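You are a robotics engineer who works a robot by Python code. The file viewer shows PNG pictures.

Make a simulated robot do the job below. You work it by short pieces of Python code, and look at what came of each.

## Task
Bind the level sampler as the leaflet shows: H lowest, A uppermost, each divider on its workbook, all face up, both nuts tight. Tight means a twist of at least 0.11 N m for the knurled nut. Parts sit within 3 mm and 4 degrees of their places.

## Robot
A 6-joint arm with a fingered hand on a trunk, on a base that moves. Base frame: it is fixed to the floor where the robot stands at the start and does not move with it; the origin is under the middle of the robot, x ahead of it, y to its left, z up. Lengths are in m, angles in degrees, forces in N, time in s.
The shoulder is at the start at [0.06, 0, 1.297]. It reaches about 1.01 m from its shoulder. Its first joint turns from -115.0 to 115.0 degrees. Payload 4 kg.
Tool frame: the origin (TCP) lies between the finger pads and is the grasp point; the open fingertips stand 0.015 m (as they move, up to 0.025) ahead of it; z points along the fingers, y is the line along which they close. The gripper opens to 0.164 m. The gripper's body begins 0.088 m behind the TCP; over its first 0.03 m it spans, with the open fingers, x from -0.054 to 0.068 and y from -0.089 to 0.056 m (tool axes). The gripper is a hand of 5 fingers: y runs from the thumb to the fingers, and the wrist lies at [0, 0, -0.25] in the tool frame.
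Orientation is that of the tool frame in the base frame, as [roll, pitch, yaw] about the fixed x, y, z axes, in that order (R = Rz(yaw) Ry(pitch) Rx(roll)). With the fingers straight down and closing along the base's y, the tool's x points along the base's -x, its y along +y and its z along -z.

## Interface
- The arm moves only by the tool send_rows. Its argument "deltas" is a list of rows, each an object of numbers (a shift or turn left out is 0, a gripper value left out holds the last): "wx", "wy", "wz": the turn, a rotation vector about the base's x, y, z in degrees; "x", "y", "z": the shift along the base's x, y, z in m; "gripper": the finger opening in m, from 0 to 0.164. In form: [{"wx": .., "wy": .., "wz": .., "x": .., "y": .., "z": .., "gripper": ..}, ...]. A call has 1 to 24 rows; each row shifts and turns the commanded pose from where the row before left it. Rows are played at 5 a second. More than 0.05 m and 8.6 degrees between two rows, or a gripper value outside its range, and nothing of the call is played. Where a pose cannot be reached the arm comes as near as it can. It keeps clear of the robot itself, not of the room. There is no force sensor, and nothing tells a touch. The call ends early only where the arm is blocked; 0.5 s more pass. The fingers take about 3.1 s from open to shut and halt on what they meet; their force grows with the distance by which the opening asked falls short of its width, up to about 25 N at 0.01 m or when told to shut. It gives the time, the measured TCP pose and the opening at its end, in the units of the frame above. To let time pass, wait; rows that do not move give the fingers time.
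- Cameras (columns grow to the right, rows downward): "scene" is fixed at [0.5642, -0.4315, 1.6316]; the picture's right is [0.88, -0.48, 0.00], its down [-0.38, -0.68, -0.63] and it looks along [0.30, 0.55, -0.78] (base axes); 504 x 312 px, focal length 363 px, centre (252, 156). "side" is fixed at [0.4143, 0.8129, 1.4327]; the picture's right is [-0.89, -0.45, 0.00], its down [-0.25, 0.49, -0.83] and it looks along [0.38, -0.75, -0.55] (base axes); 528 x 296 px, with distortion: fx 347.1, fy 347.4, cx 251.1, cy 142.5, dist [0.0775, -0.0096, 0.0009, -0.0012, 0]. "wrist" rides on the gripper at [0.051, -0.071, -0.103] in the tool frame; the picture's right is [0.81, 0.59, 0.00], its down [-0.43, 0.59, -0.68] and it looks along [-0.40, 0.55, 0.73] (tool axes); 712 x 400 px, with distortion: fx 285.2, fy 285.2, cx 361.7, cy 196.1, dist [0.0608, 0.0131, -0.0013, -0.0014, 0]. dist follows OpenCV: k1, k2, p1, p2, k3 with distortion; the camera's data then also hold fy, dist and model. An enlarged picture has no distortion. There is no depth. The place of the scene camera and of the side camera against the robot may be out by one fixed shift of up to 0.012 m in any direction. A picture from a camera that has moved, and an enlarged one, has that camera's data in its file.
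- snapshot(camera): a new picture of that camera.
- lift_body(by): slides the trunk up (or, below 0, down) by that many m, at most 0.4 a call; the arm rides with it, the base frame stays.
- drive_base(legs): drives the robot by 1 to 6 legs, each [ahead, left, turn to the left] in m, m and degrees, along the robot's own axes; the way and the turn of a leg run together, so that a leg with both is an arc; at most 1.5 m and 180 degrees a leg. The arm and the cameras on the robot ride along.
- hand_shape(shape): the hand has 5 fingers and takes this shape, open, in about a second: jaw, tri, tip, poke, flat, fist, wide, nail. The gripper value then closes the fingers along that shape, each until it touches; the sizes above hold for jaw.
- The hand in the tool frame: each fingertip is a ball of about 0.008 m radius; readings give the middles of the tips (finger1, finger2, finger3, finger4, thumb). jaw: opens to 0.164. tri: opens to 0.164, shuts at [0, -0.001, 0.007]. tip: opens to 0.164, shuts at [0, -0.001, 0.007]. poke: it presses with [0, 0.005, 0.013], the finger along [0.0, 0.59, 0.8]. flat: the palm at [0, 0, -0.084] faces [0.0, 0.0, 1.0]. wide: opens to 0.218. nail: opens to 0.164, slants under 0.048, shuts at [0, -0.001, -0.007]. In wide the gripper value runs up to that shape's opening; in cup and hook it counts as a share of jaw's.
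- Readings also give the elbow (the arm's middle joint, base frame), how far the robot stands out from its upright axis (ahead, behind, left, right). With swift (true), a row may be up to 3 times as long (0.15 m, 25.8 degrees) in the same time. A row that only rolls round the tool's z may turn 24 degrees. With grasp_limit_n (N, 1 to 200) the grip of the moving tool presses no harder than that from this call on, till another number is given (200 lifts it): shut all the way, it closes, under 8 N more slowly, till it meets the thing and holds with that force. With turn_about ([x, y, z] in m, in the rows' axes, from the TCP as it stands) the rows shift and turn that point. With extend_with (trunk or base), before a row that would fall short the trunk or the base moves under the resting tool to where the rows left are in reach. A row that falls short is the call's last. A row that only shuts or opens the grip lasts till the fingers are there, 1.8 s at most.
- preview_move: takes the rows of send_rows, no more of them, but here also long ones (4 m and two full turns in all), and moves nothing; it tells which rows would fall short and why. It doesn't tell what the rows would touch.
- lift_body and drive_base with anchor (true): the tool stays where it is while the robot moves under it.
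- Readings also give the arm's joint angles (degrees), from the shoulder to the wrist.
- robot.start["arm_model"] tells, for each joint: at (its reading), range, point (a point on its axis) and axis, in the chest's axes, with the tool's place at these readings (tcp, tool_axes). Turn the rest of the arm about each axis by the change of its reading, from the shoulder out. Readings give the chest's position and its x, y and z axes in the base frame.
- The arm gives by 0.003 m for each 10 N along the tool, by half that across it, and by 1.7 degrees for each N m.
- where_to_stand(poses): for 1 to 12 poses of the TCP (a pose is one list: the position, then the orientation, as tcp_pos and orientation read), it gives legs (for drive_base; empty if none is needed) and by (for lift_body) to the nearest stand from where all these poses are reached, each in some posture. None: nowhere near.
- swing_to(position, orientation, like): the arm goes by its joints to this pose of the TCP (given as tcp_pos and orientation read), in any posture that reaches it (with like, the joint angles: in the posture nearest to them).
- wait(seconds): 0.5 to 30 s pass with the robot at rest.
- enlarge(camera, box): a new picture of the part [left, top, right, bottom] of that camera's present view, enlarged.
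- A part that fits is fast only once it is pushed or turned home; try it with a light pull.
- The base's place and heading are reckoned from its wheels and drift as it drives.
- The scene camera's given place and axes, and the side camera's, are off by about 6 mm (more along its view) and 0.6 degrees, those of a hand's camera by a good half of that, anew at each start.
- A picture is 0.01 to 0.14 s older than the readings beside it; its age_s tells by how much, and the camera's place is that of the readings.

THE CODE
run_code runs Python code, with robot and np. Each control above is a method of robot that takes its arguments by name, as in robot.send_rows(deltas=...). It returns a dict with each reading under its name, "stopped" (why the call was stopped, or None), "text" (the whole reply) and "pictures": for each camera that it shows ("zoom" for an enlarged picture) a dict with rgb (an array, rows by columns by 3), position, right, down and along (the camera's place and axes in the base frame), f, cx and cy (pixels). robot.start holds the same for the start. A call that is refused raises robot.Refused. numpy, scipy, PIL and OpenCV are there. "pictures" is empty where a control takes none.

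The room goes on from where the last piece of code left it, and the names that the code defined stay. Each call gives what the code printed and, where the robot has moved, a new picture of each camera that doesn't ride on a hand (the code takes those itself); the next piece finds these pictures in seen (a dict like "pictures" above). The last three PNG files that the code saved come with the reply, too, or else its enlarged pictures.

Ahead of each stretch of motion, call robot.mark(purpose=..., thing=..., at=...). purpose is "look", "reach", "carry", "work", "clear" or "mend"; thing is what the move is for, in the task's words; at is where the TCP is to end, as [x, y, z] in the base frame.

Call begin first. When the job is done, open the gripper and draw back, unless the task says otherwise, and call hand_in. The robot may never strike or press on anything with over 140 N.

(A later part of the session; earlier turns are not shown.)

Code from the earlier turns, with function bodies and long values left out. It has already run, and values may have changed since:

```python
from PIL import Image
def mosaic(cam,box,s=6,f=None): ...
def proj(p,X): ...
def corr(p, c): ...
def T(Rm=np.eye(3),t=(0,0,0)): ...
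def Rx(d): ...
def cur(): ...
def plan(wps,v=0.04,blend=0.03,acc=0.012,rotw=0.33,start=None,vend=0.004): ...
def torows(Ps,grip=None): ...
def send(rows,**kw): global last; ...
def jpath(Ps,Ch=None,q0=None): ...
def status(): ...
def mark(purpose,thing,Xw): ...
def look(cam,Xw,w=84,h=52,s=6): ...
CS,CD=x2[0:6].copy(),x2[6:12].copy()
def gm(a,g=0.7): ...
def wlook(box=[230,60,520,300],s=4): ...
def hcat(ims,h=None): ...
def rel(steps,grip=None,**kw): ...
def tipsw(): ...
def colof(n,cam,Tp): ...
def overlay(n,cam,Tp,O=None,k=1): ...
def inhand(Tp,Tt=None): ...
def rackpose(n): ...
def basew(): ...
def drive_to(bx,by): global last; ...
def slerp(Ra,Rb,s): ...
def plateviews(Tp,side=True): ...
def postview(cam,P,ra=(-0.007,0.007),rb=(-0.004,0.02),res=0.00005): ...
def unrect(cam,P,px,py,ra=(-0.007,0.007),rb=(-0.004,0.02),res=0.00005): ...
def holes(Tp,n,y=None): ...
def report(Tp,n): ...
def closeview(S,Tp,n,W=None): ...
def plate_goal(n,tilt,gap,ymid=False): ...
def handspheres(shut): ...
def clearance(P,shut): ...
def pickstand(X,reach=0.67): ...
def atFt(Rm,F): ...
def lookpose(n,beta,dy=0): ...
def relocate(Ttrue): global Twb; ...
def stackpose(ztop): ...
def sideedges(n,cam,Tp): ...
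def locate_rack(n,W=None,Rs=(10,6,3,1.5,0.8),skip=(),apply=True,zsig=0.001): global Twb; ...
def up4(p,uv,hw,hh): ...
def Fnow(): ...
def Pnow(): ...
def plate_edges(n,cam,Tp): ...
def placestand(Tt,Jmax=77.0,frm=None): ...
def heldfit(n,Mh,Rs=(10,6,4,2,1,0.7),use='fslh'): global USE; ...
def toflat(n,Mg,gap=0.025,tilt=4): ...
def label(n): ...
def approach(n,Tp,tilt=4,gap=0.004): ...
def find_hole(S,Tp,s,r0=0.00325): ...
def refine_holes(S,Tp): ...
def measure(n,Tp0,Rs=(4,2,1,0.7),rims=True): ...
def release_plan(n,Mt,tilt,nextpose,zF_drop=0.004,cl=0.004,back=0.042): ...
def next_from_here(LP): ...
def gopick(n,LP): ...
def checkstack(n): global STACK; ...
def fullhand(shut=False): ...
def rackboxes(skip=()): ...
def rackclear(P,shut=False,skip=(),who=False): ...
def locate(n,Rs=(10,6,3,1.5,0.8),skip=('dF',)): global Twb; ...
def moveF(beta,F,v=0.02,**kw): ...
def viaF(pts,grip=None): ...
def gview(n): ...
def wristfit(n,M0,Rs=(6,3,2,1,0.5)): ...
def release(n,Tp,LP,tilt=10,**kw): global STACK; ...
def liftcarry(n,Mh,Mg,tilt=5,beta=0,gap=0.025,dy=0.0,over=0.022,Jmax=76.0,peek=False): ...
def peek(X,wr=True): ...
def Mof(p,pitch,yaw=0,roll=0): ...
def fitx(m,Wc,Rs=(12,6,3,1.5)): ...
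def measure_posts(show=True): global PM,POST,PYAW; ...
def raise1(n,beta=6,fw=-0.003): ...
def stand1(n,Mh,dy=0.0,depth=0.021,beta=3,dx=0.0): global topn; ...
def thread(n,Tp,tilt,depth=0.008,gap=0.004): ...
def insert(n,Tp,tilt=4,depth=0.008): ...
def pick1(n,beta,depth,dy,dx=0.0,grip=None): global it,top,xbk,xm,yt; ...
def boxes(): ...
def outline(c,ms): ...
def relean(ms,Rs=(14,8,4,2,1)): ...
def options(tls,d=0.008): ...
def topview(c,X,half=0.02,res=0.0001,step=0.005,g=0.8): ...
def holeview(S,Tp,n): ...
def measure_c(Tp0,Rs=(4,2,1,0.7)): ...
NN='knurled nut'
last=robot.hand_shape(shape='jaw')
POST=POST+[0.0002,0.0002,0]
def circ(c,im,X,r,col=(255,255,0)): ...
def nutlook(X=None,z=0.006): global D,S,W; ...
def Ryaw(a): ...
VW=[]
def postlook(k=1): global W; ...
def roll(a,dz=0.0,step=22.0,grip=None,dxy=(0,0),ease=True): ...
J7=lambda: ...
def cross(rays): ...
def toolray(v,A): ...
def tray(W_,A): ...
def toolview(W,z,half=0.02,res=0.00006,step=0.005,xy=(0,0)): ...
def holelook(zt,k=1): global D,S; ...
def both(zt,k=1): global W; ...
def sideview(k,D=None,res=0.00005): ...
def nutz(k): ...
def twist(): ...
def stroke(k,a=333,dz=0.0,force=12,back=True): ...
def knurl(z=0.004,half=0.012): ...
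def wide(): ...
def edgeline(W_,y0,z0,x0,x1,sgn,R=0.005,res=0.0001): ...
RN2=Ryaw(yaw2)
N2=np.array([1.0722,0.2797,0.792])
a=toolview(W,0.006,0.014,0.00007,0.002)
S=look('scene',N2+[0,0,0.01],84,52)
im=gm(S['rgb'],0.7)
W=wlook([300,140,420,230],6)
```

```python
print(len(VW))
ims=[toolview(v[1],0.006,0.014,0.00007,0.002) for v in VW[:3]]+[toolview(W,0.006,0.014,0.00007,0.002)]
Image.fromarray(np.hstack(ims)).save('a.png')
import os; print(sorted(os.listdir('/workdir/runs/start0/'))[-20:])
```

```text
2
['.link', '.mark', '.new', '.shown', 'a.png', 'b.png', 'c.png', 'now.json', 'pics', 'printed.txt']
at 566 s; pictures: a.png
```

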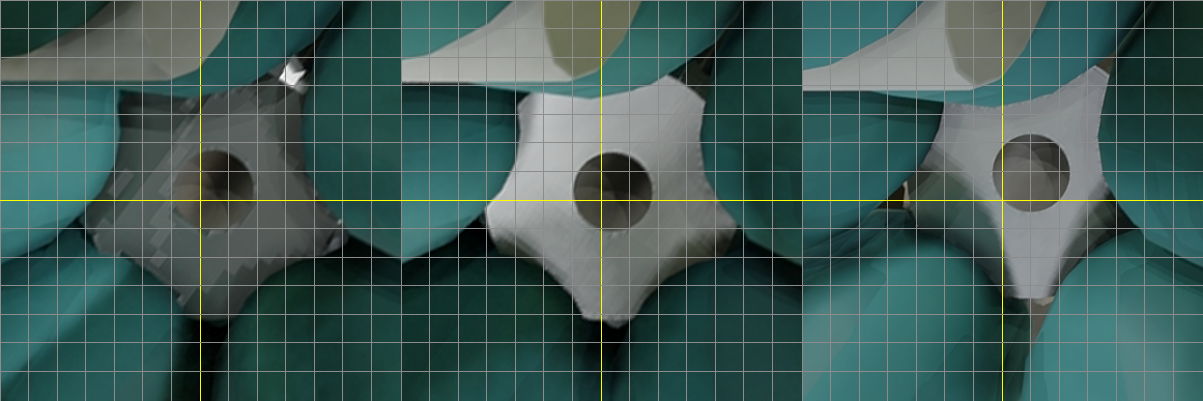

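```python
mark('mend',NN,[N2[0],N2[1],0.7942])
send([dict(gripper=0.027),dict(z=-0.0015),dict(z=-0.0015)]); status(); print(twist())
W=wlook([300,140,420,230],6); a=toolview(W,0.003,0.014,0.00007,0.002)
Image.fromarray(hcat([a,gm(W['rgb'],0.8)],400)).save('a.png')
```

```text
t 568.2 tcp(w) [1.0717 0.2803 0.796 ] open 0.028 J [29.6, 94.1, 0.0, 28.5, -0.2, 57.4, -20.5] chest z 1.2972 stopped None
(np.float64(-0.4), np.float64(21.9), array([-0. ,  0. ,  6.9]))
at 568 s; pictures: scene, side, a.png
```

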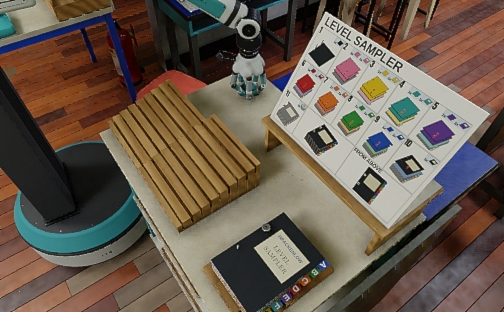

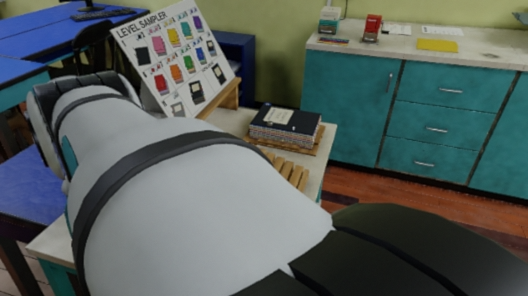

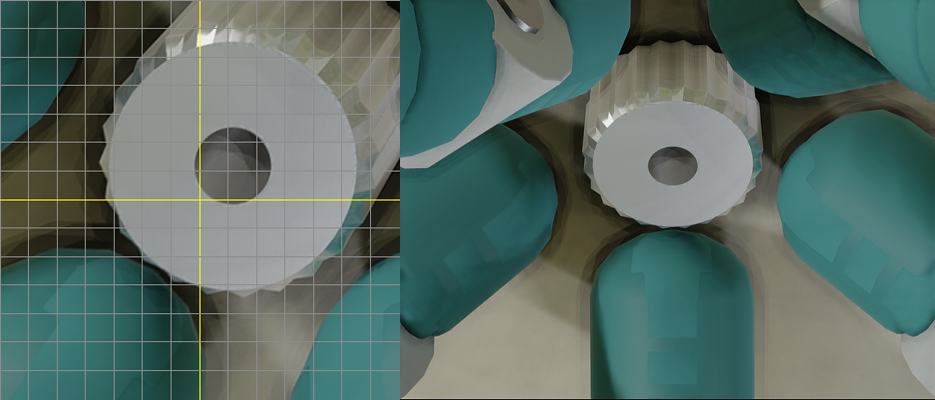

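```python
send([dict(gripper=0.0)],grasp_limit_n=12); status(); print(twist())
W=wlook([300,140,420,230],6); a=toolview(W,0.006,0.014,0.00007,0.002)
Image.fromarray(hcat([toolview(VW[1][1],0.006,0.014,0.00007,0.002),a,gm(W['rgb'],0.8)],400)).save('a.png')
```

```text
t 569.5 tcp(w) [1.0713 0.2809 0.7954] open 0.017 J [29.6, 94.4, 0.0, 28.0, -0.2, 57.6, -20.5] chest z 1.2971 stopped None
(np.float64(1.3), np.float64(14.9), array([-0.3, -0.1,  6.2]))
at 570 s; pictures: scene, side, a.png
```

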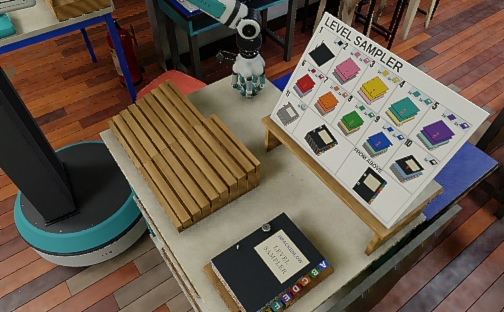

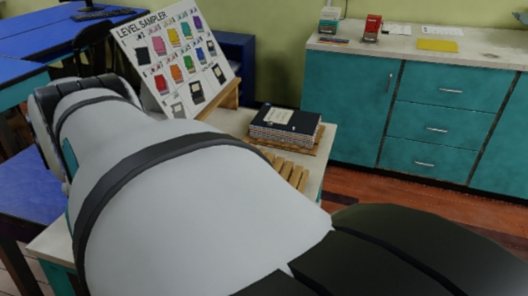

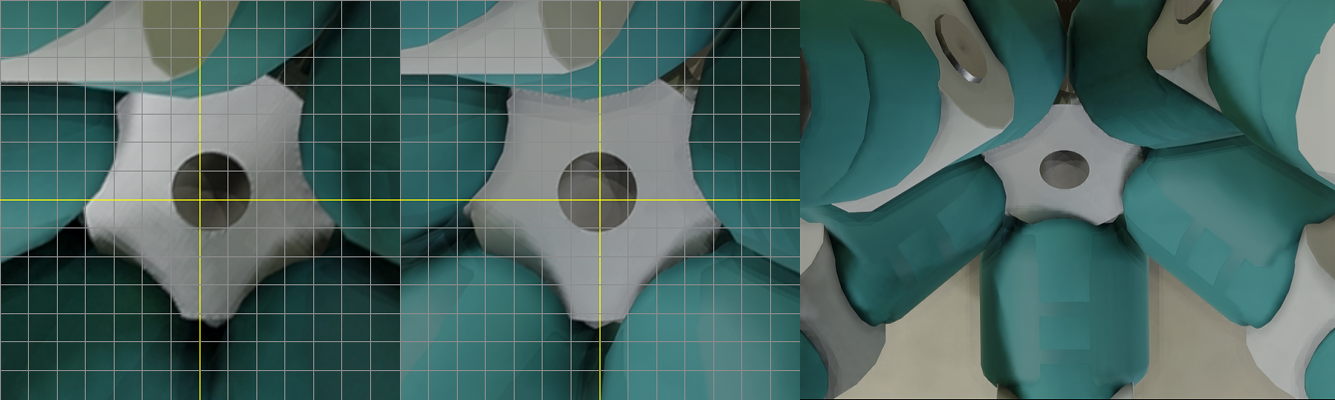

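```python
B=basew(); print(B.round(4)); print([ (v[0][:3,3].round(4), np.degrees(np.arctan2(v[0][1,0],v[0][0,0])).round(1)) for v in VW]); print(np.degrees(np.arctan2(RN2[1,0],RN2[0,0])))
BT=np.array([0.15,-0.25]); off=POST[0,:2]-BT; E=np.r_[B[:2,3]+off,0.965]; print(E)
c=cur()
for yaw in (-16.3,20,50,80,110):
    Ps=plan([T(RN2,[c[0,3],c[1,3],0.90]),T(Ryaw(-16.3+(yaw+16.3)*0.2),[c[0,3]-0.03,c[1,3]+0.08,0.965]),T(Ryaw(yaw),E)],v=[0.025,0.04,0.04],blend=0.05,acc=0.008)
    Q,e,m,d=jpath(Ps); print(yaw,len(Ps),Q[-1].round(1),e,m,d)
```

```text
[[ 0.9916  0.1294  0.      0.4463]
 [-0.1294  0.9916  0.      0.7183]
 [ 0.      0.      1.      0.    ]
 [ 0.      0.      0.      1.    ]]
[(array([ 0.7812, -0.1956,  0.9078]), np.float64(148.1)), (array([ 0.7823, -0.1964,  0.9095]), np.float64(-96.4))]
73.66272423635421
[0.9981 0.7735 0.965 ]
-16.3 22 [-14.9  39.9 109.4  -0.2  30.7  23.9] 1.7326477856707558e-06 23.43079483638372 9.14828117694507
20 22 [-14.9  39.9 109.4  -0.2  30.7 -12.4] 1.732762059233096e-06 23.43079483638372 9.148725025344817
50 22 [-14.9  39.9 109.4  -0.2  30.7 -42.4] 1.7326439403703333e-06 23.43079483638372 9.149136856772827
80 23 [-14.9  39.9 109.4  -0.2  30.7 -72.4] 1.6602603232290406e-06 23.43079483638372 8.946880193206596
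110 27 [ -14.9   39.9  109.4   -0.2   30.7 -102.4] 1.810696878543304e-06 23.43079483638372 7.498512511715639
at 570 s; pictures: none, as the robot has not moved
```

```python
mark('carry',NN,[POST[0,0],POST[0,1],0.866])
c=cur(); yaw=58
Ps=plan([T(RN2,[c[0,3],c[1,3],0.90]),T(Ryaw(-16.3+(yaw+16.3)*0.2),[c[0,3]-0.03,c[1,3]+0.08,0.965]),T(Ryaw(yaw),E)],v=[0.025,0.04,0.04],blend=0.05,acc=0.008)
send(torows(Ps)); status(); print(twist())
W=wlook([300,140,420,230],6); a=toolview(W,0.006,0.014,0.00007,0.002)
Image.fromarray(hcat([a,robot.snapshot(camera='wrist')['pictures']['wrist']['rgb']],400)).save('a.png')
```

```text
t 574.8 tcp(w) [0.999  0.7746 0.9668] open 0.0003 J [-14.4, 39.4, 0.0, 109.7, 1.1, 30.6, -52.2] chest z 1.2965 stopped None
(np.float64(-0.4), np.float64(8.7), array([ 0.1,  0.2, 10.3]))
at 575 s; pictures: scene, side, a.png
```

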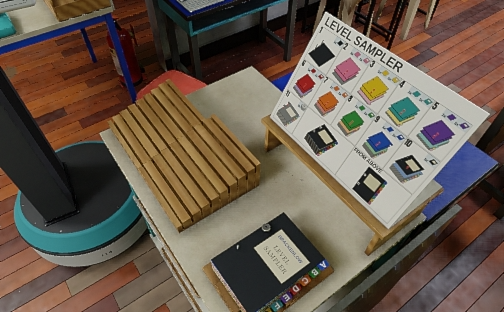

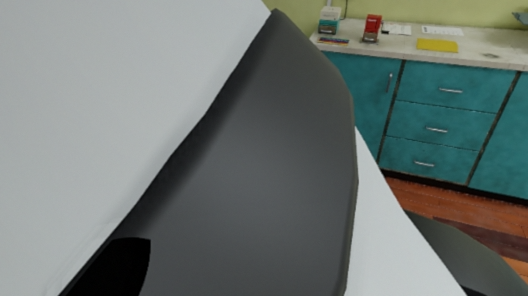

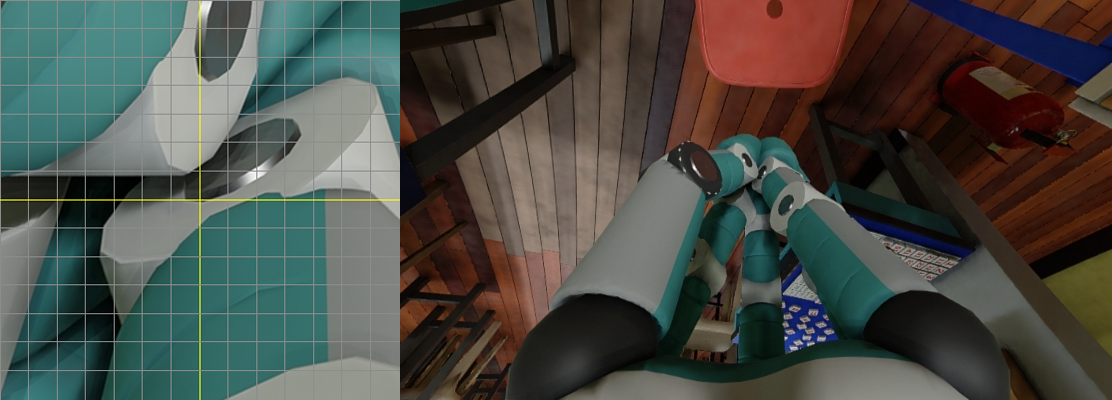

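```python
S=corr(mosaic('scene',[90,0,330,150],s=5),CS)
Image.fromarray(gm(S['rgb'],0.8)).save('a.png')
W=wlook([0,0,712,400],2.6)
Image.fromarray(gm(W['rgb'],0.6)).save('b.png'); print(W['rgb'].shape,S['rgb'].shape)
```

```text
(1028, 1783, 3) (750, 1200, 3)
at 575 s; pictures: a.png, b.png
```

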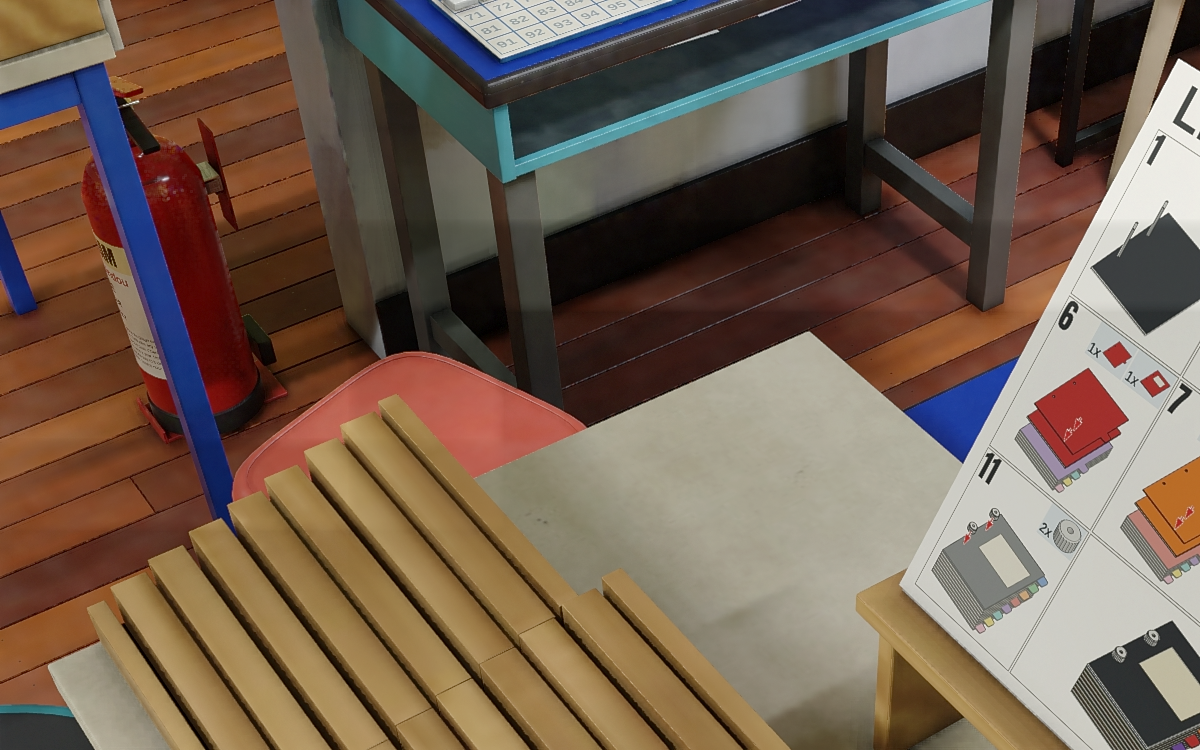

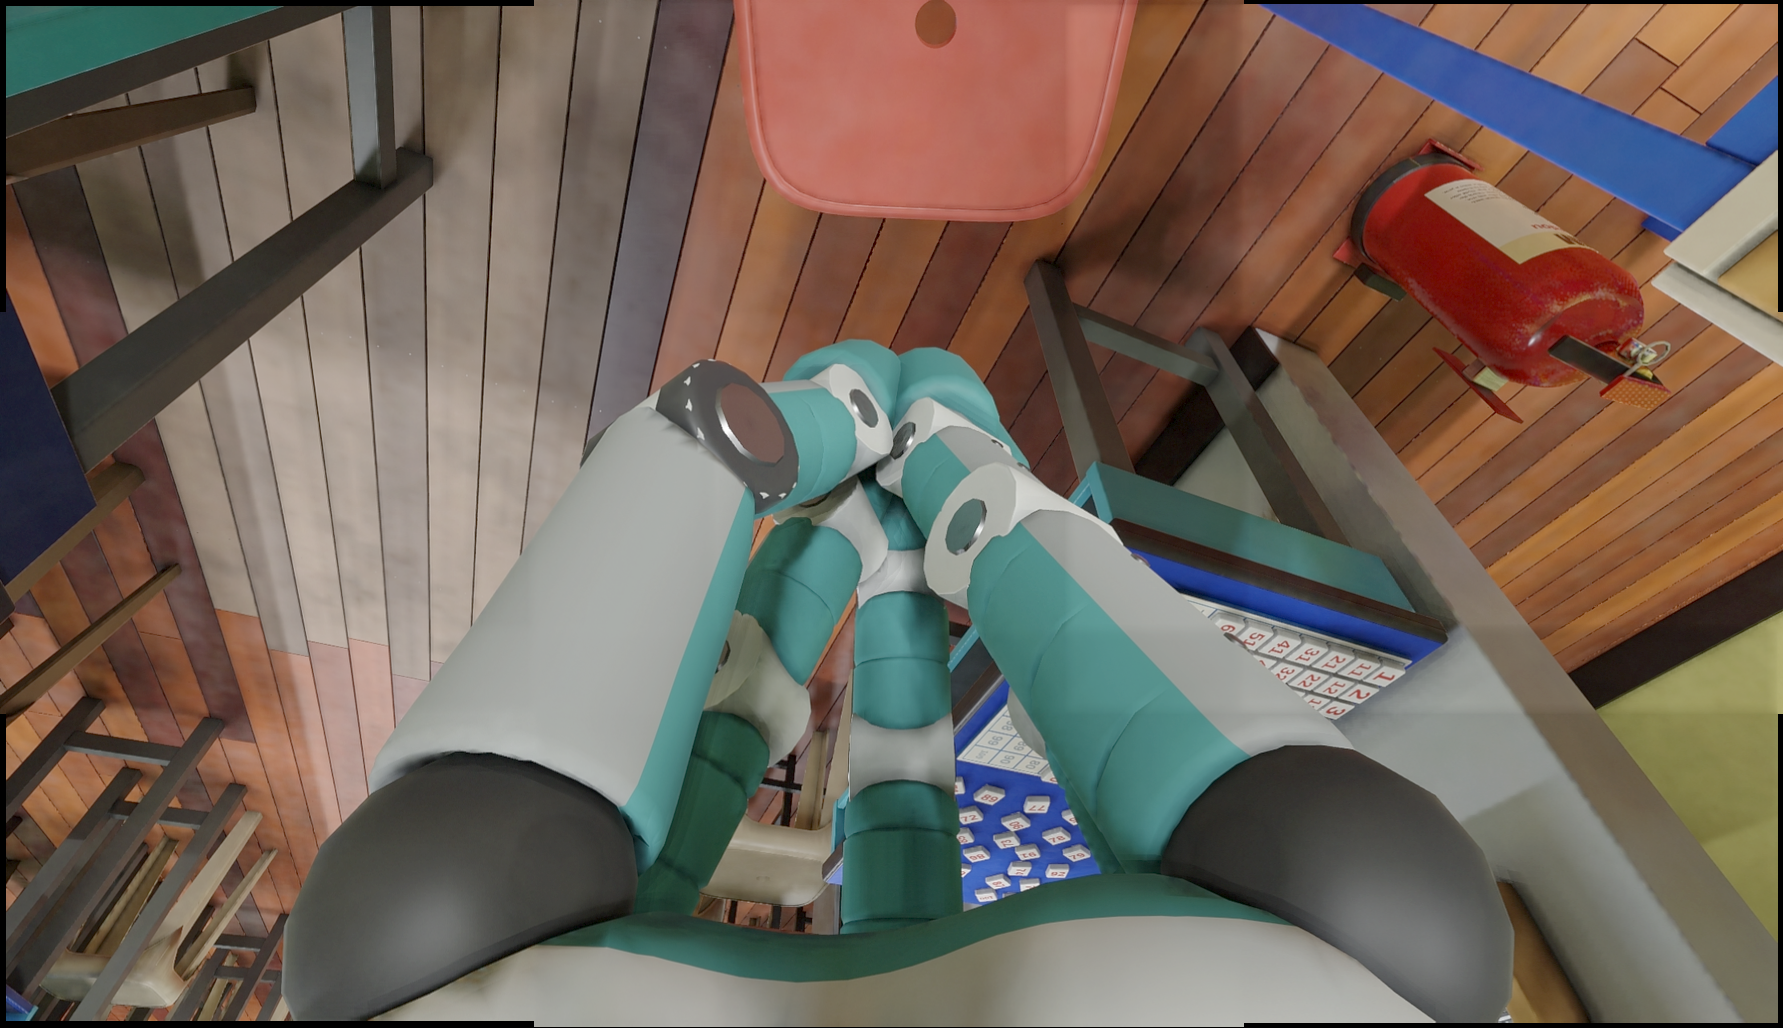

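```python
S=corr(mosaic('scene',[0,60,260,312],s=5),CS)
Image.fromarray(gm(S['rgb'],0.7)).save('a.png')
S2=corr(mosaic('scene',[220,60,504,312],s=5),CS)
Image.fromarray(gm(S2['rgb'],0.7)).save('b.png')
print(last['text'])
```

```text
time_s: 574.8
tcp_pos: [0.9367, 0.856, 0.9668]
orientation: [179.5, -0.1, 152.9]
opening: 0.0003
shape: jaw
fingertips: [[0.0066, -0.0021, 0.0102], [0.0051, 0.0077, 0.012], [-0.0048, 0.0083, 0.0109], [-0.0066, -0.0021, 0.0104], [0.0003, -0.0107, 0.0081]]
joint angles: [-14.4, 39.4, 0.0, 109.7, 1.1, 30.6, -52.2]
elbow: [0.6956, 0.8029, 1.5455]
joints allow a turn about the tool's z of: [220.0, -120.0]
trunk travel left (down, up): [-0.825, 0.165]
robot x, y, heading: [0.3905, 0.7542, -2.7]
stands out: [0.599, 0.313, 0.308, 0.312]
chest position: [0.3915, 0.7564, 1.2965]
chest axes: [[0.9989, -0.0478, -0.0016], [0.0478, 0.9989, -0.0013], [0.0017, 0.0013, 1.0]]
at 575 s; pictures: a.png, b.png
```

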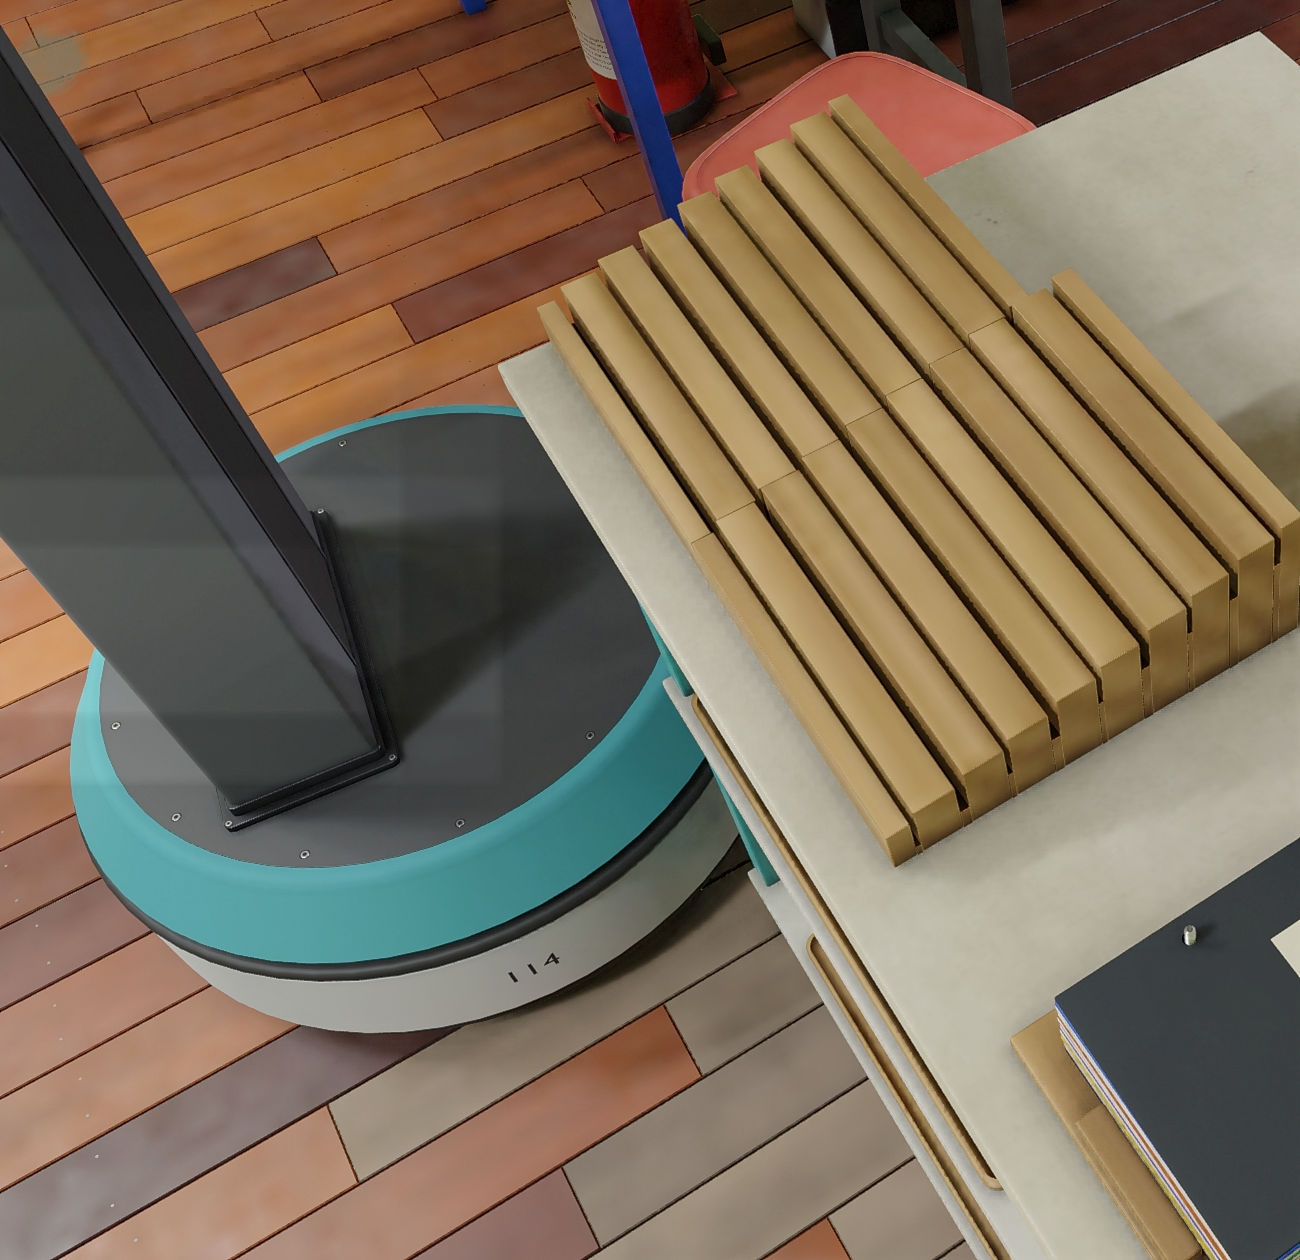

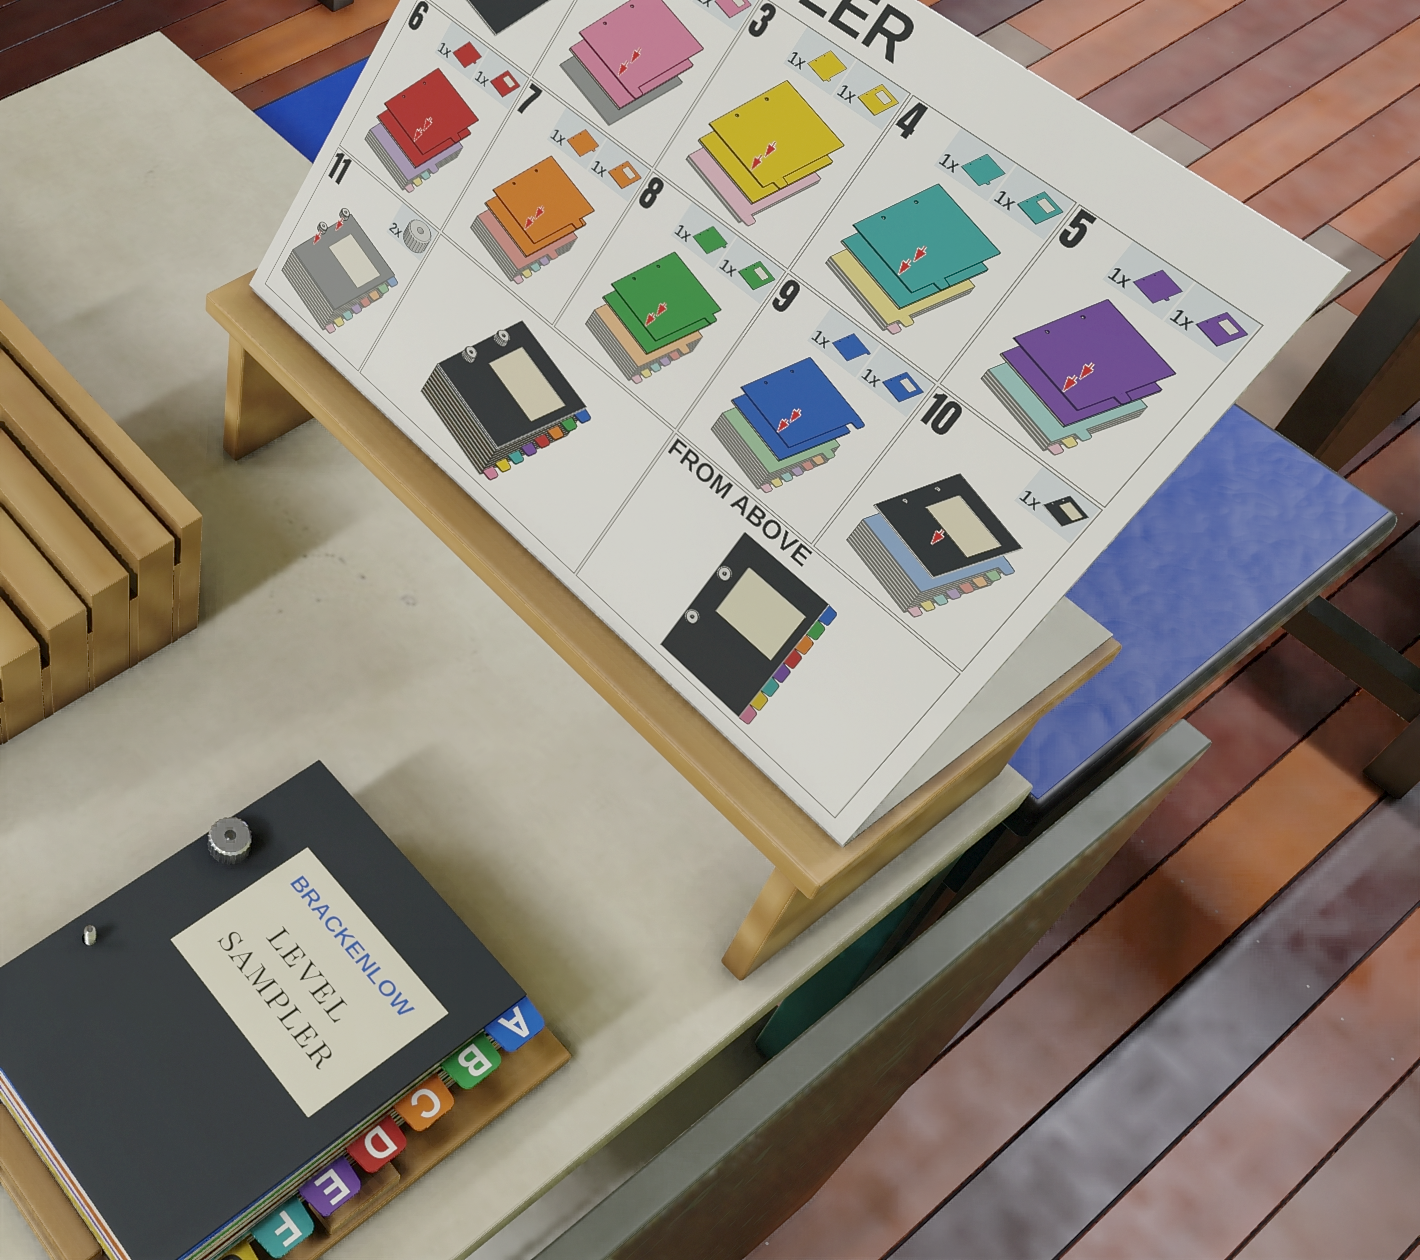

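```python
W=wlook([270,120,450,300],6)
Image.fromarray(gm(W['rgb'],0.5)).save('a.png')
W=wlook([0,0,330,290],6); Image.fromarray(gm(W['rgb'],0.6)[:,:1990]).save('b.png')
W=wlook([380,0,712,290],6); Image.fromarray(gm(W['rgb'],0.6)[:,:1990]).save('c.png')
```

```text
at 575 s; pictures: a.png, b.png, c.png
```

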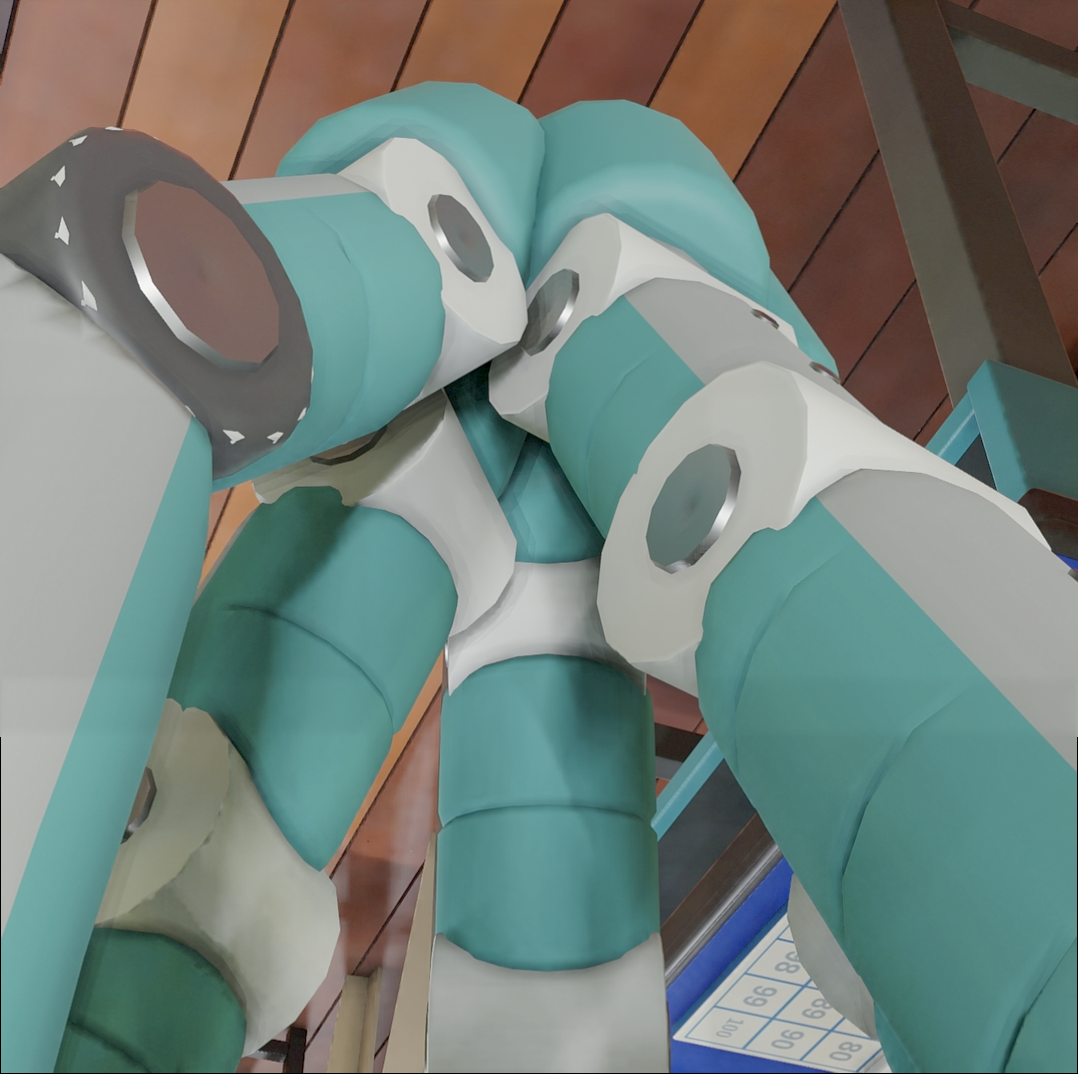

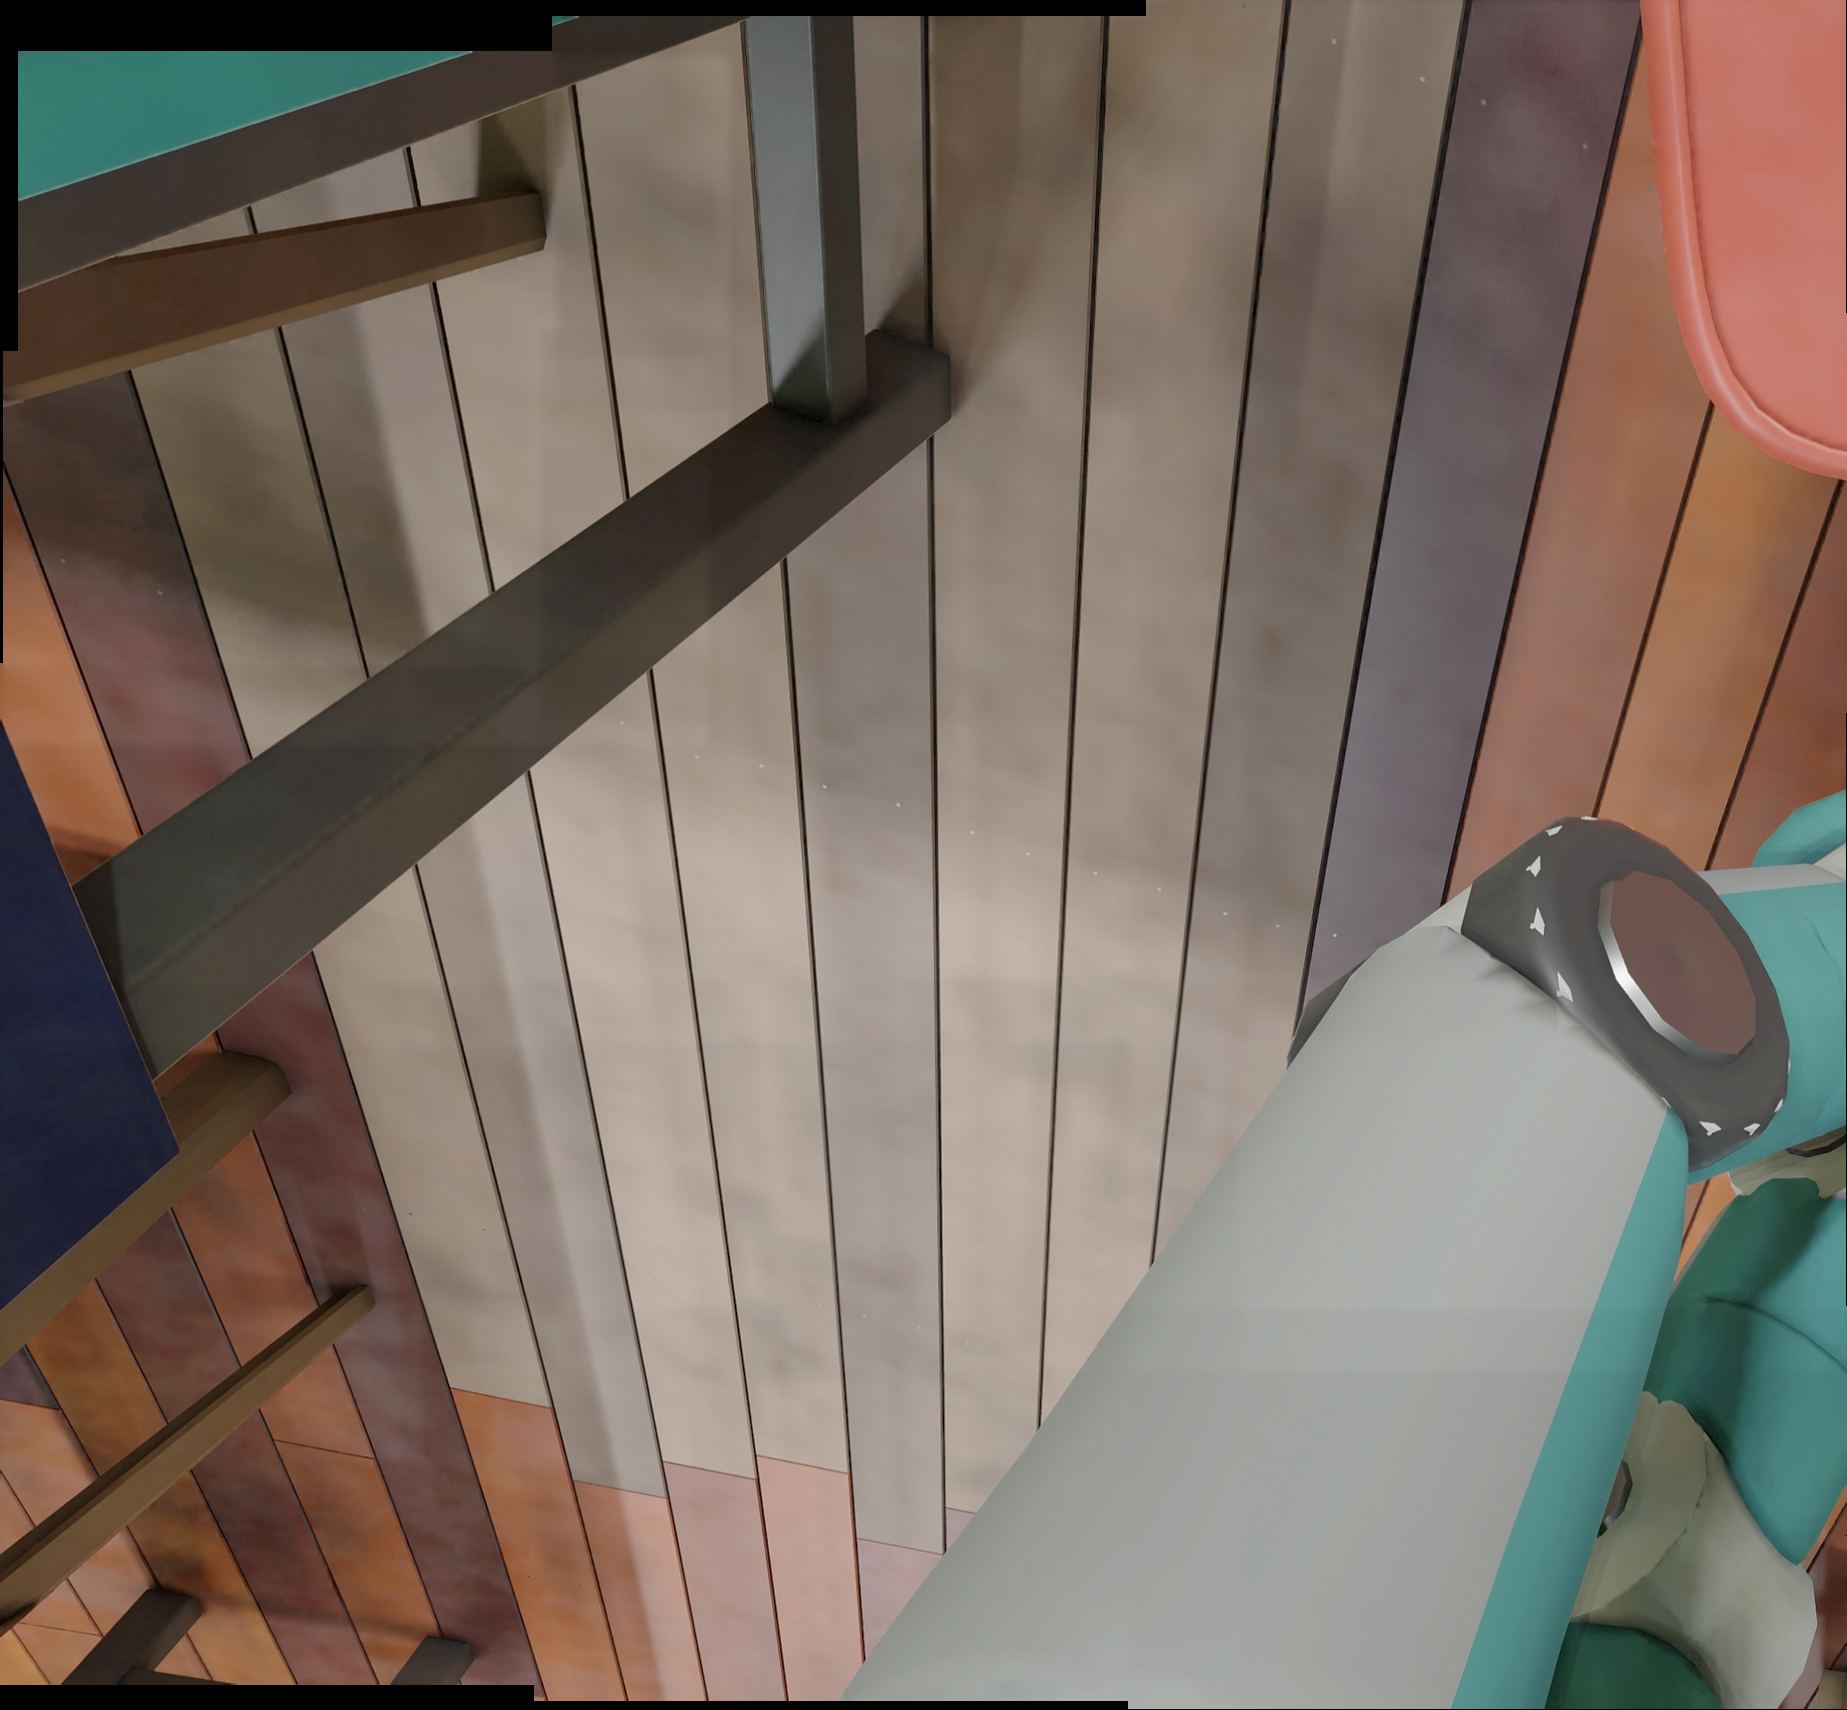

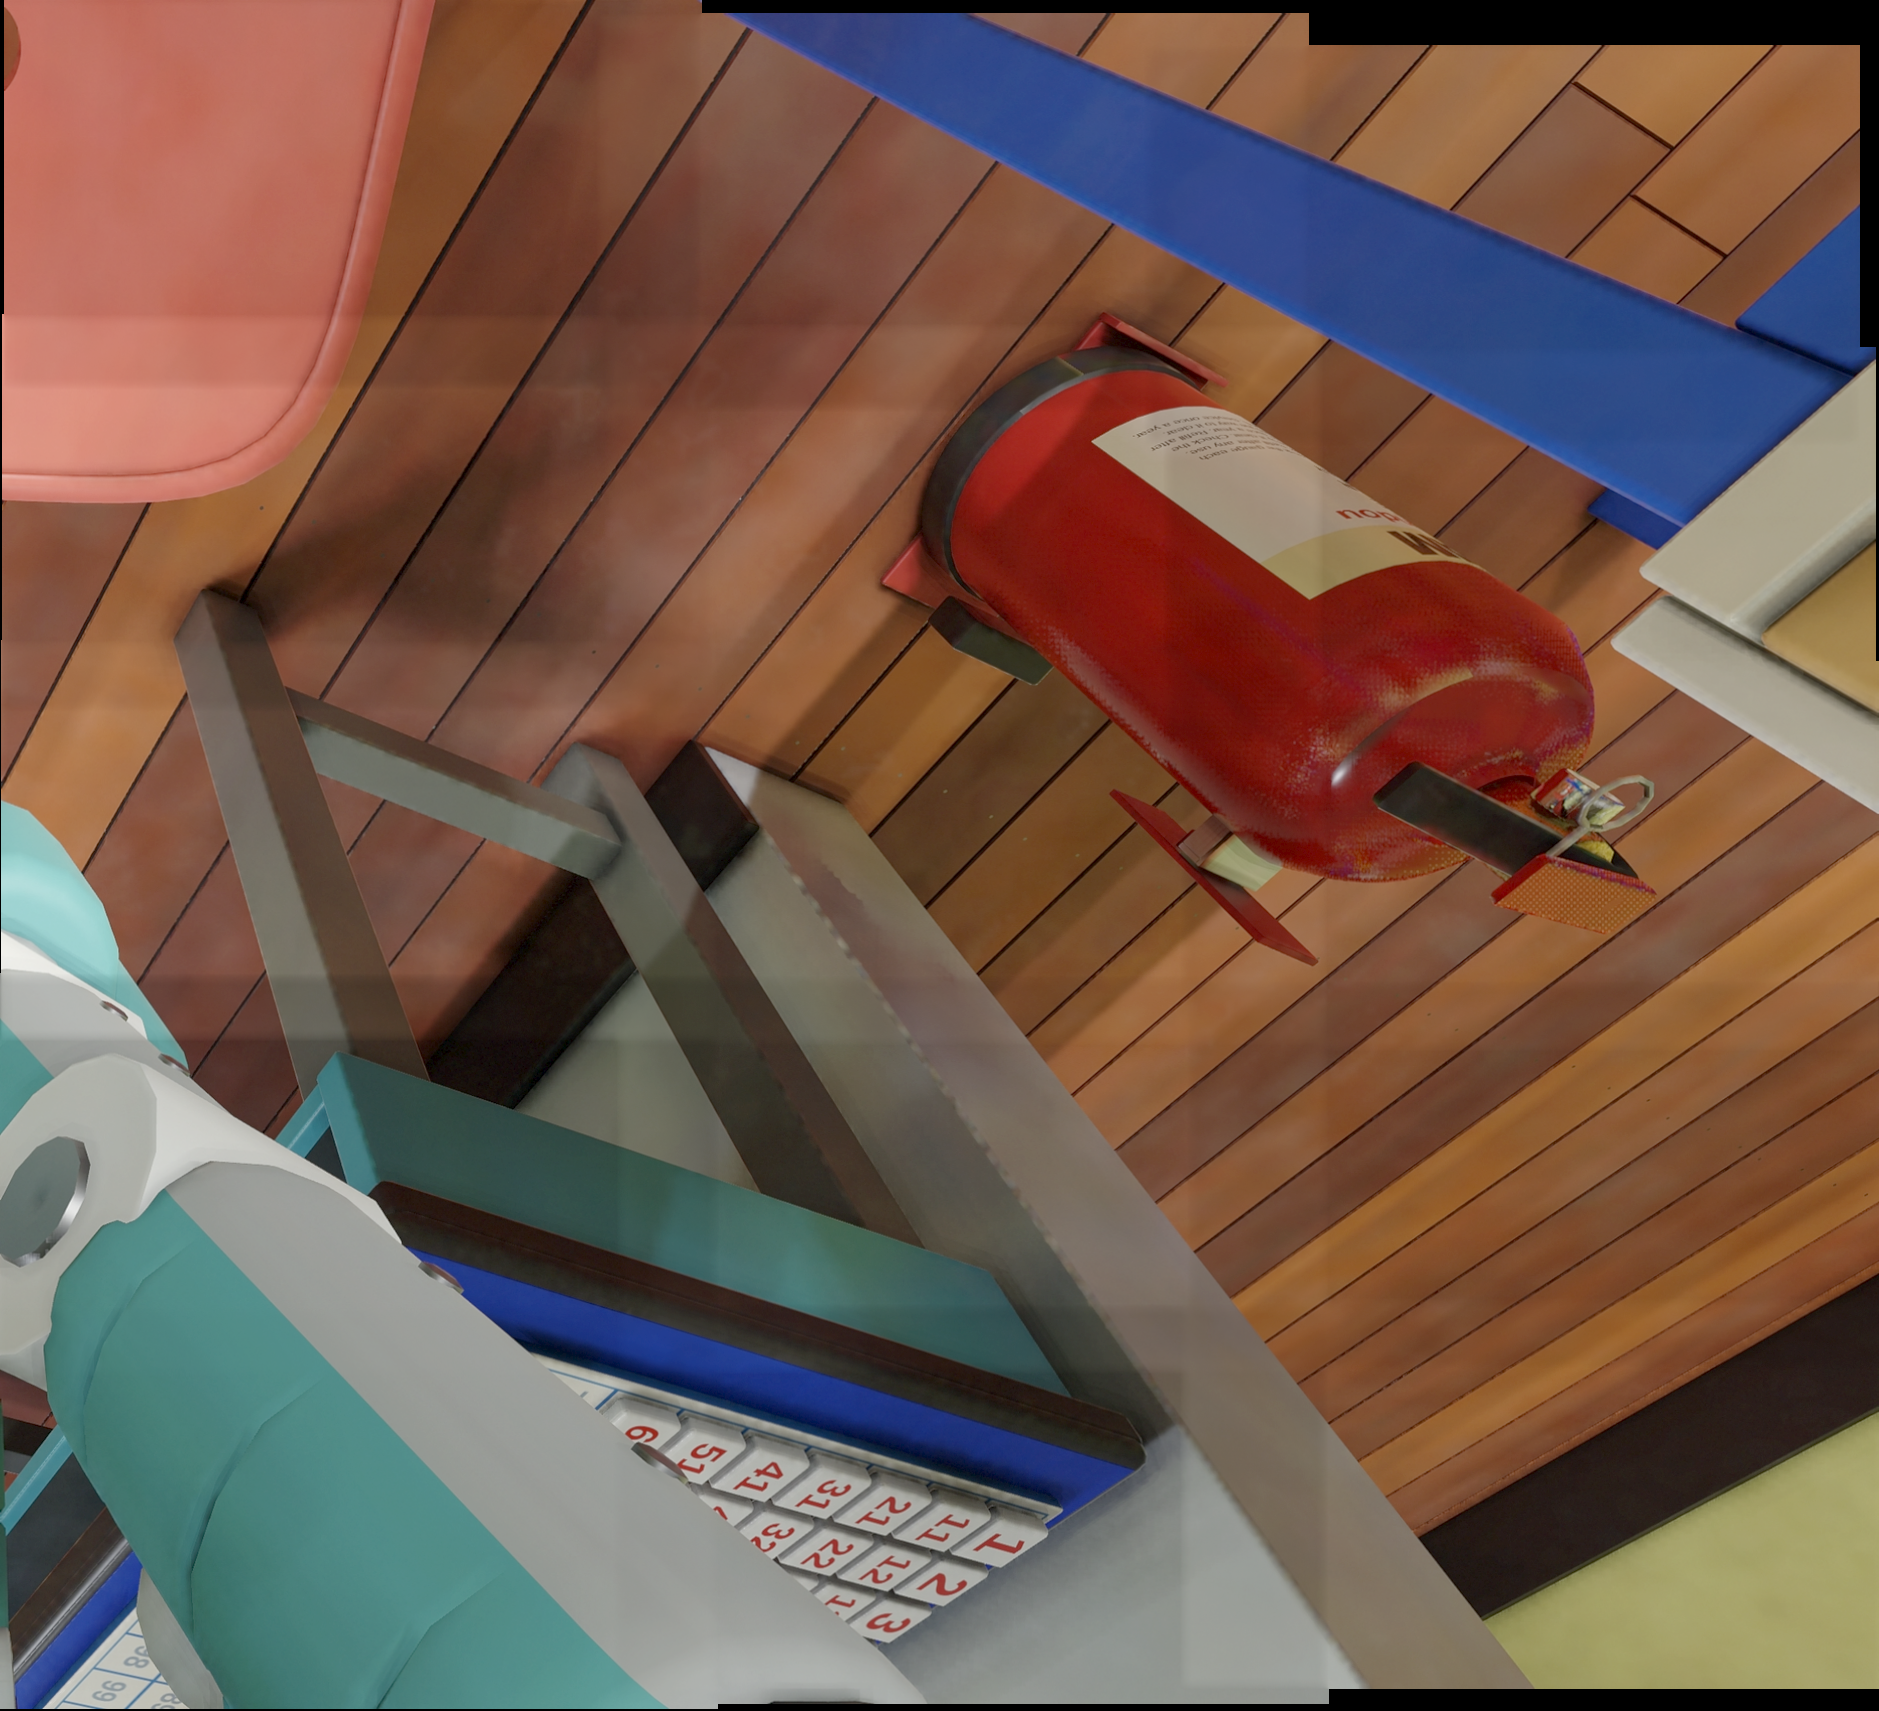

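```python
def R3(M): return M[:3,:3] if M.shape[0]==4 else M
RL=R3(Rx(15))@Ryaw(-54); P=T(RL,[0.97,0.70,1.05])
Ps=plan([P],v=0.045,acc=0.012); Q,e,m,d=jpath(Ps); print(len(Ps),Q[-1].round(1),e,m,d)
assert e<1e-3 and m>3
mark('mend','find the dropped knurled nut',P[:3,3])
send(torows(Ps,0.14)); status()
W=wlook([0,0,712,400],2.7)
Image.fromarray(gm(W['rgb'],0.6)).save('b.png')
```

```text
19 [  1.9  27.5 115.6  22.7  41.6  27. ] 1.4635282798198726e-07 31.361652308417163 5.4021446864931555
t 578.7 tcp(w) [0.9694 0.6989 1.0482] open 0.1376 J [2.0, 27.4, 0.0, 115.9, 22.9, 41.3, 26.6] chest z 1.2964 stopped None
at 579 s; pictures: scene, side, b.png
```

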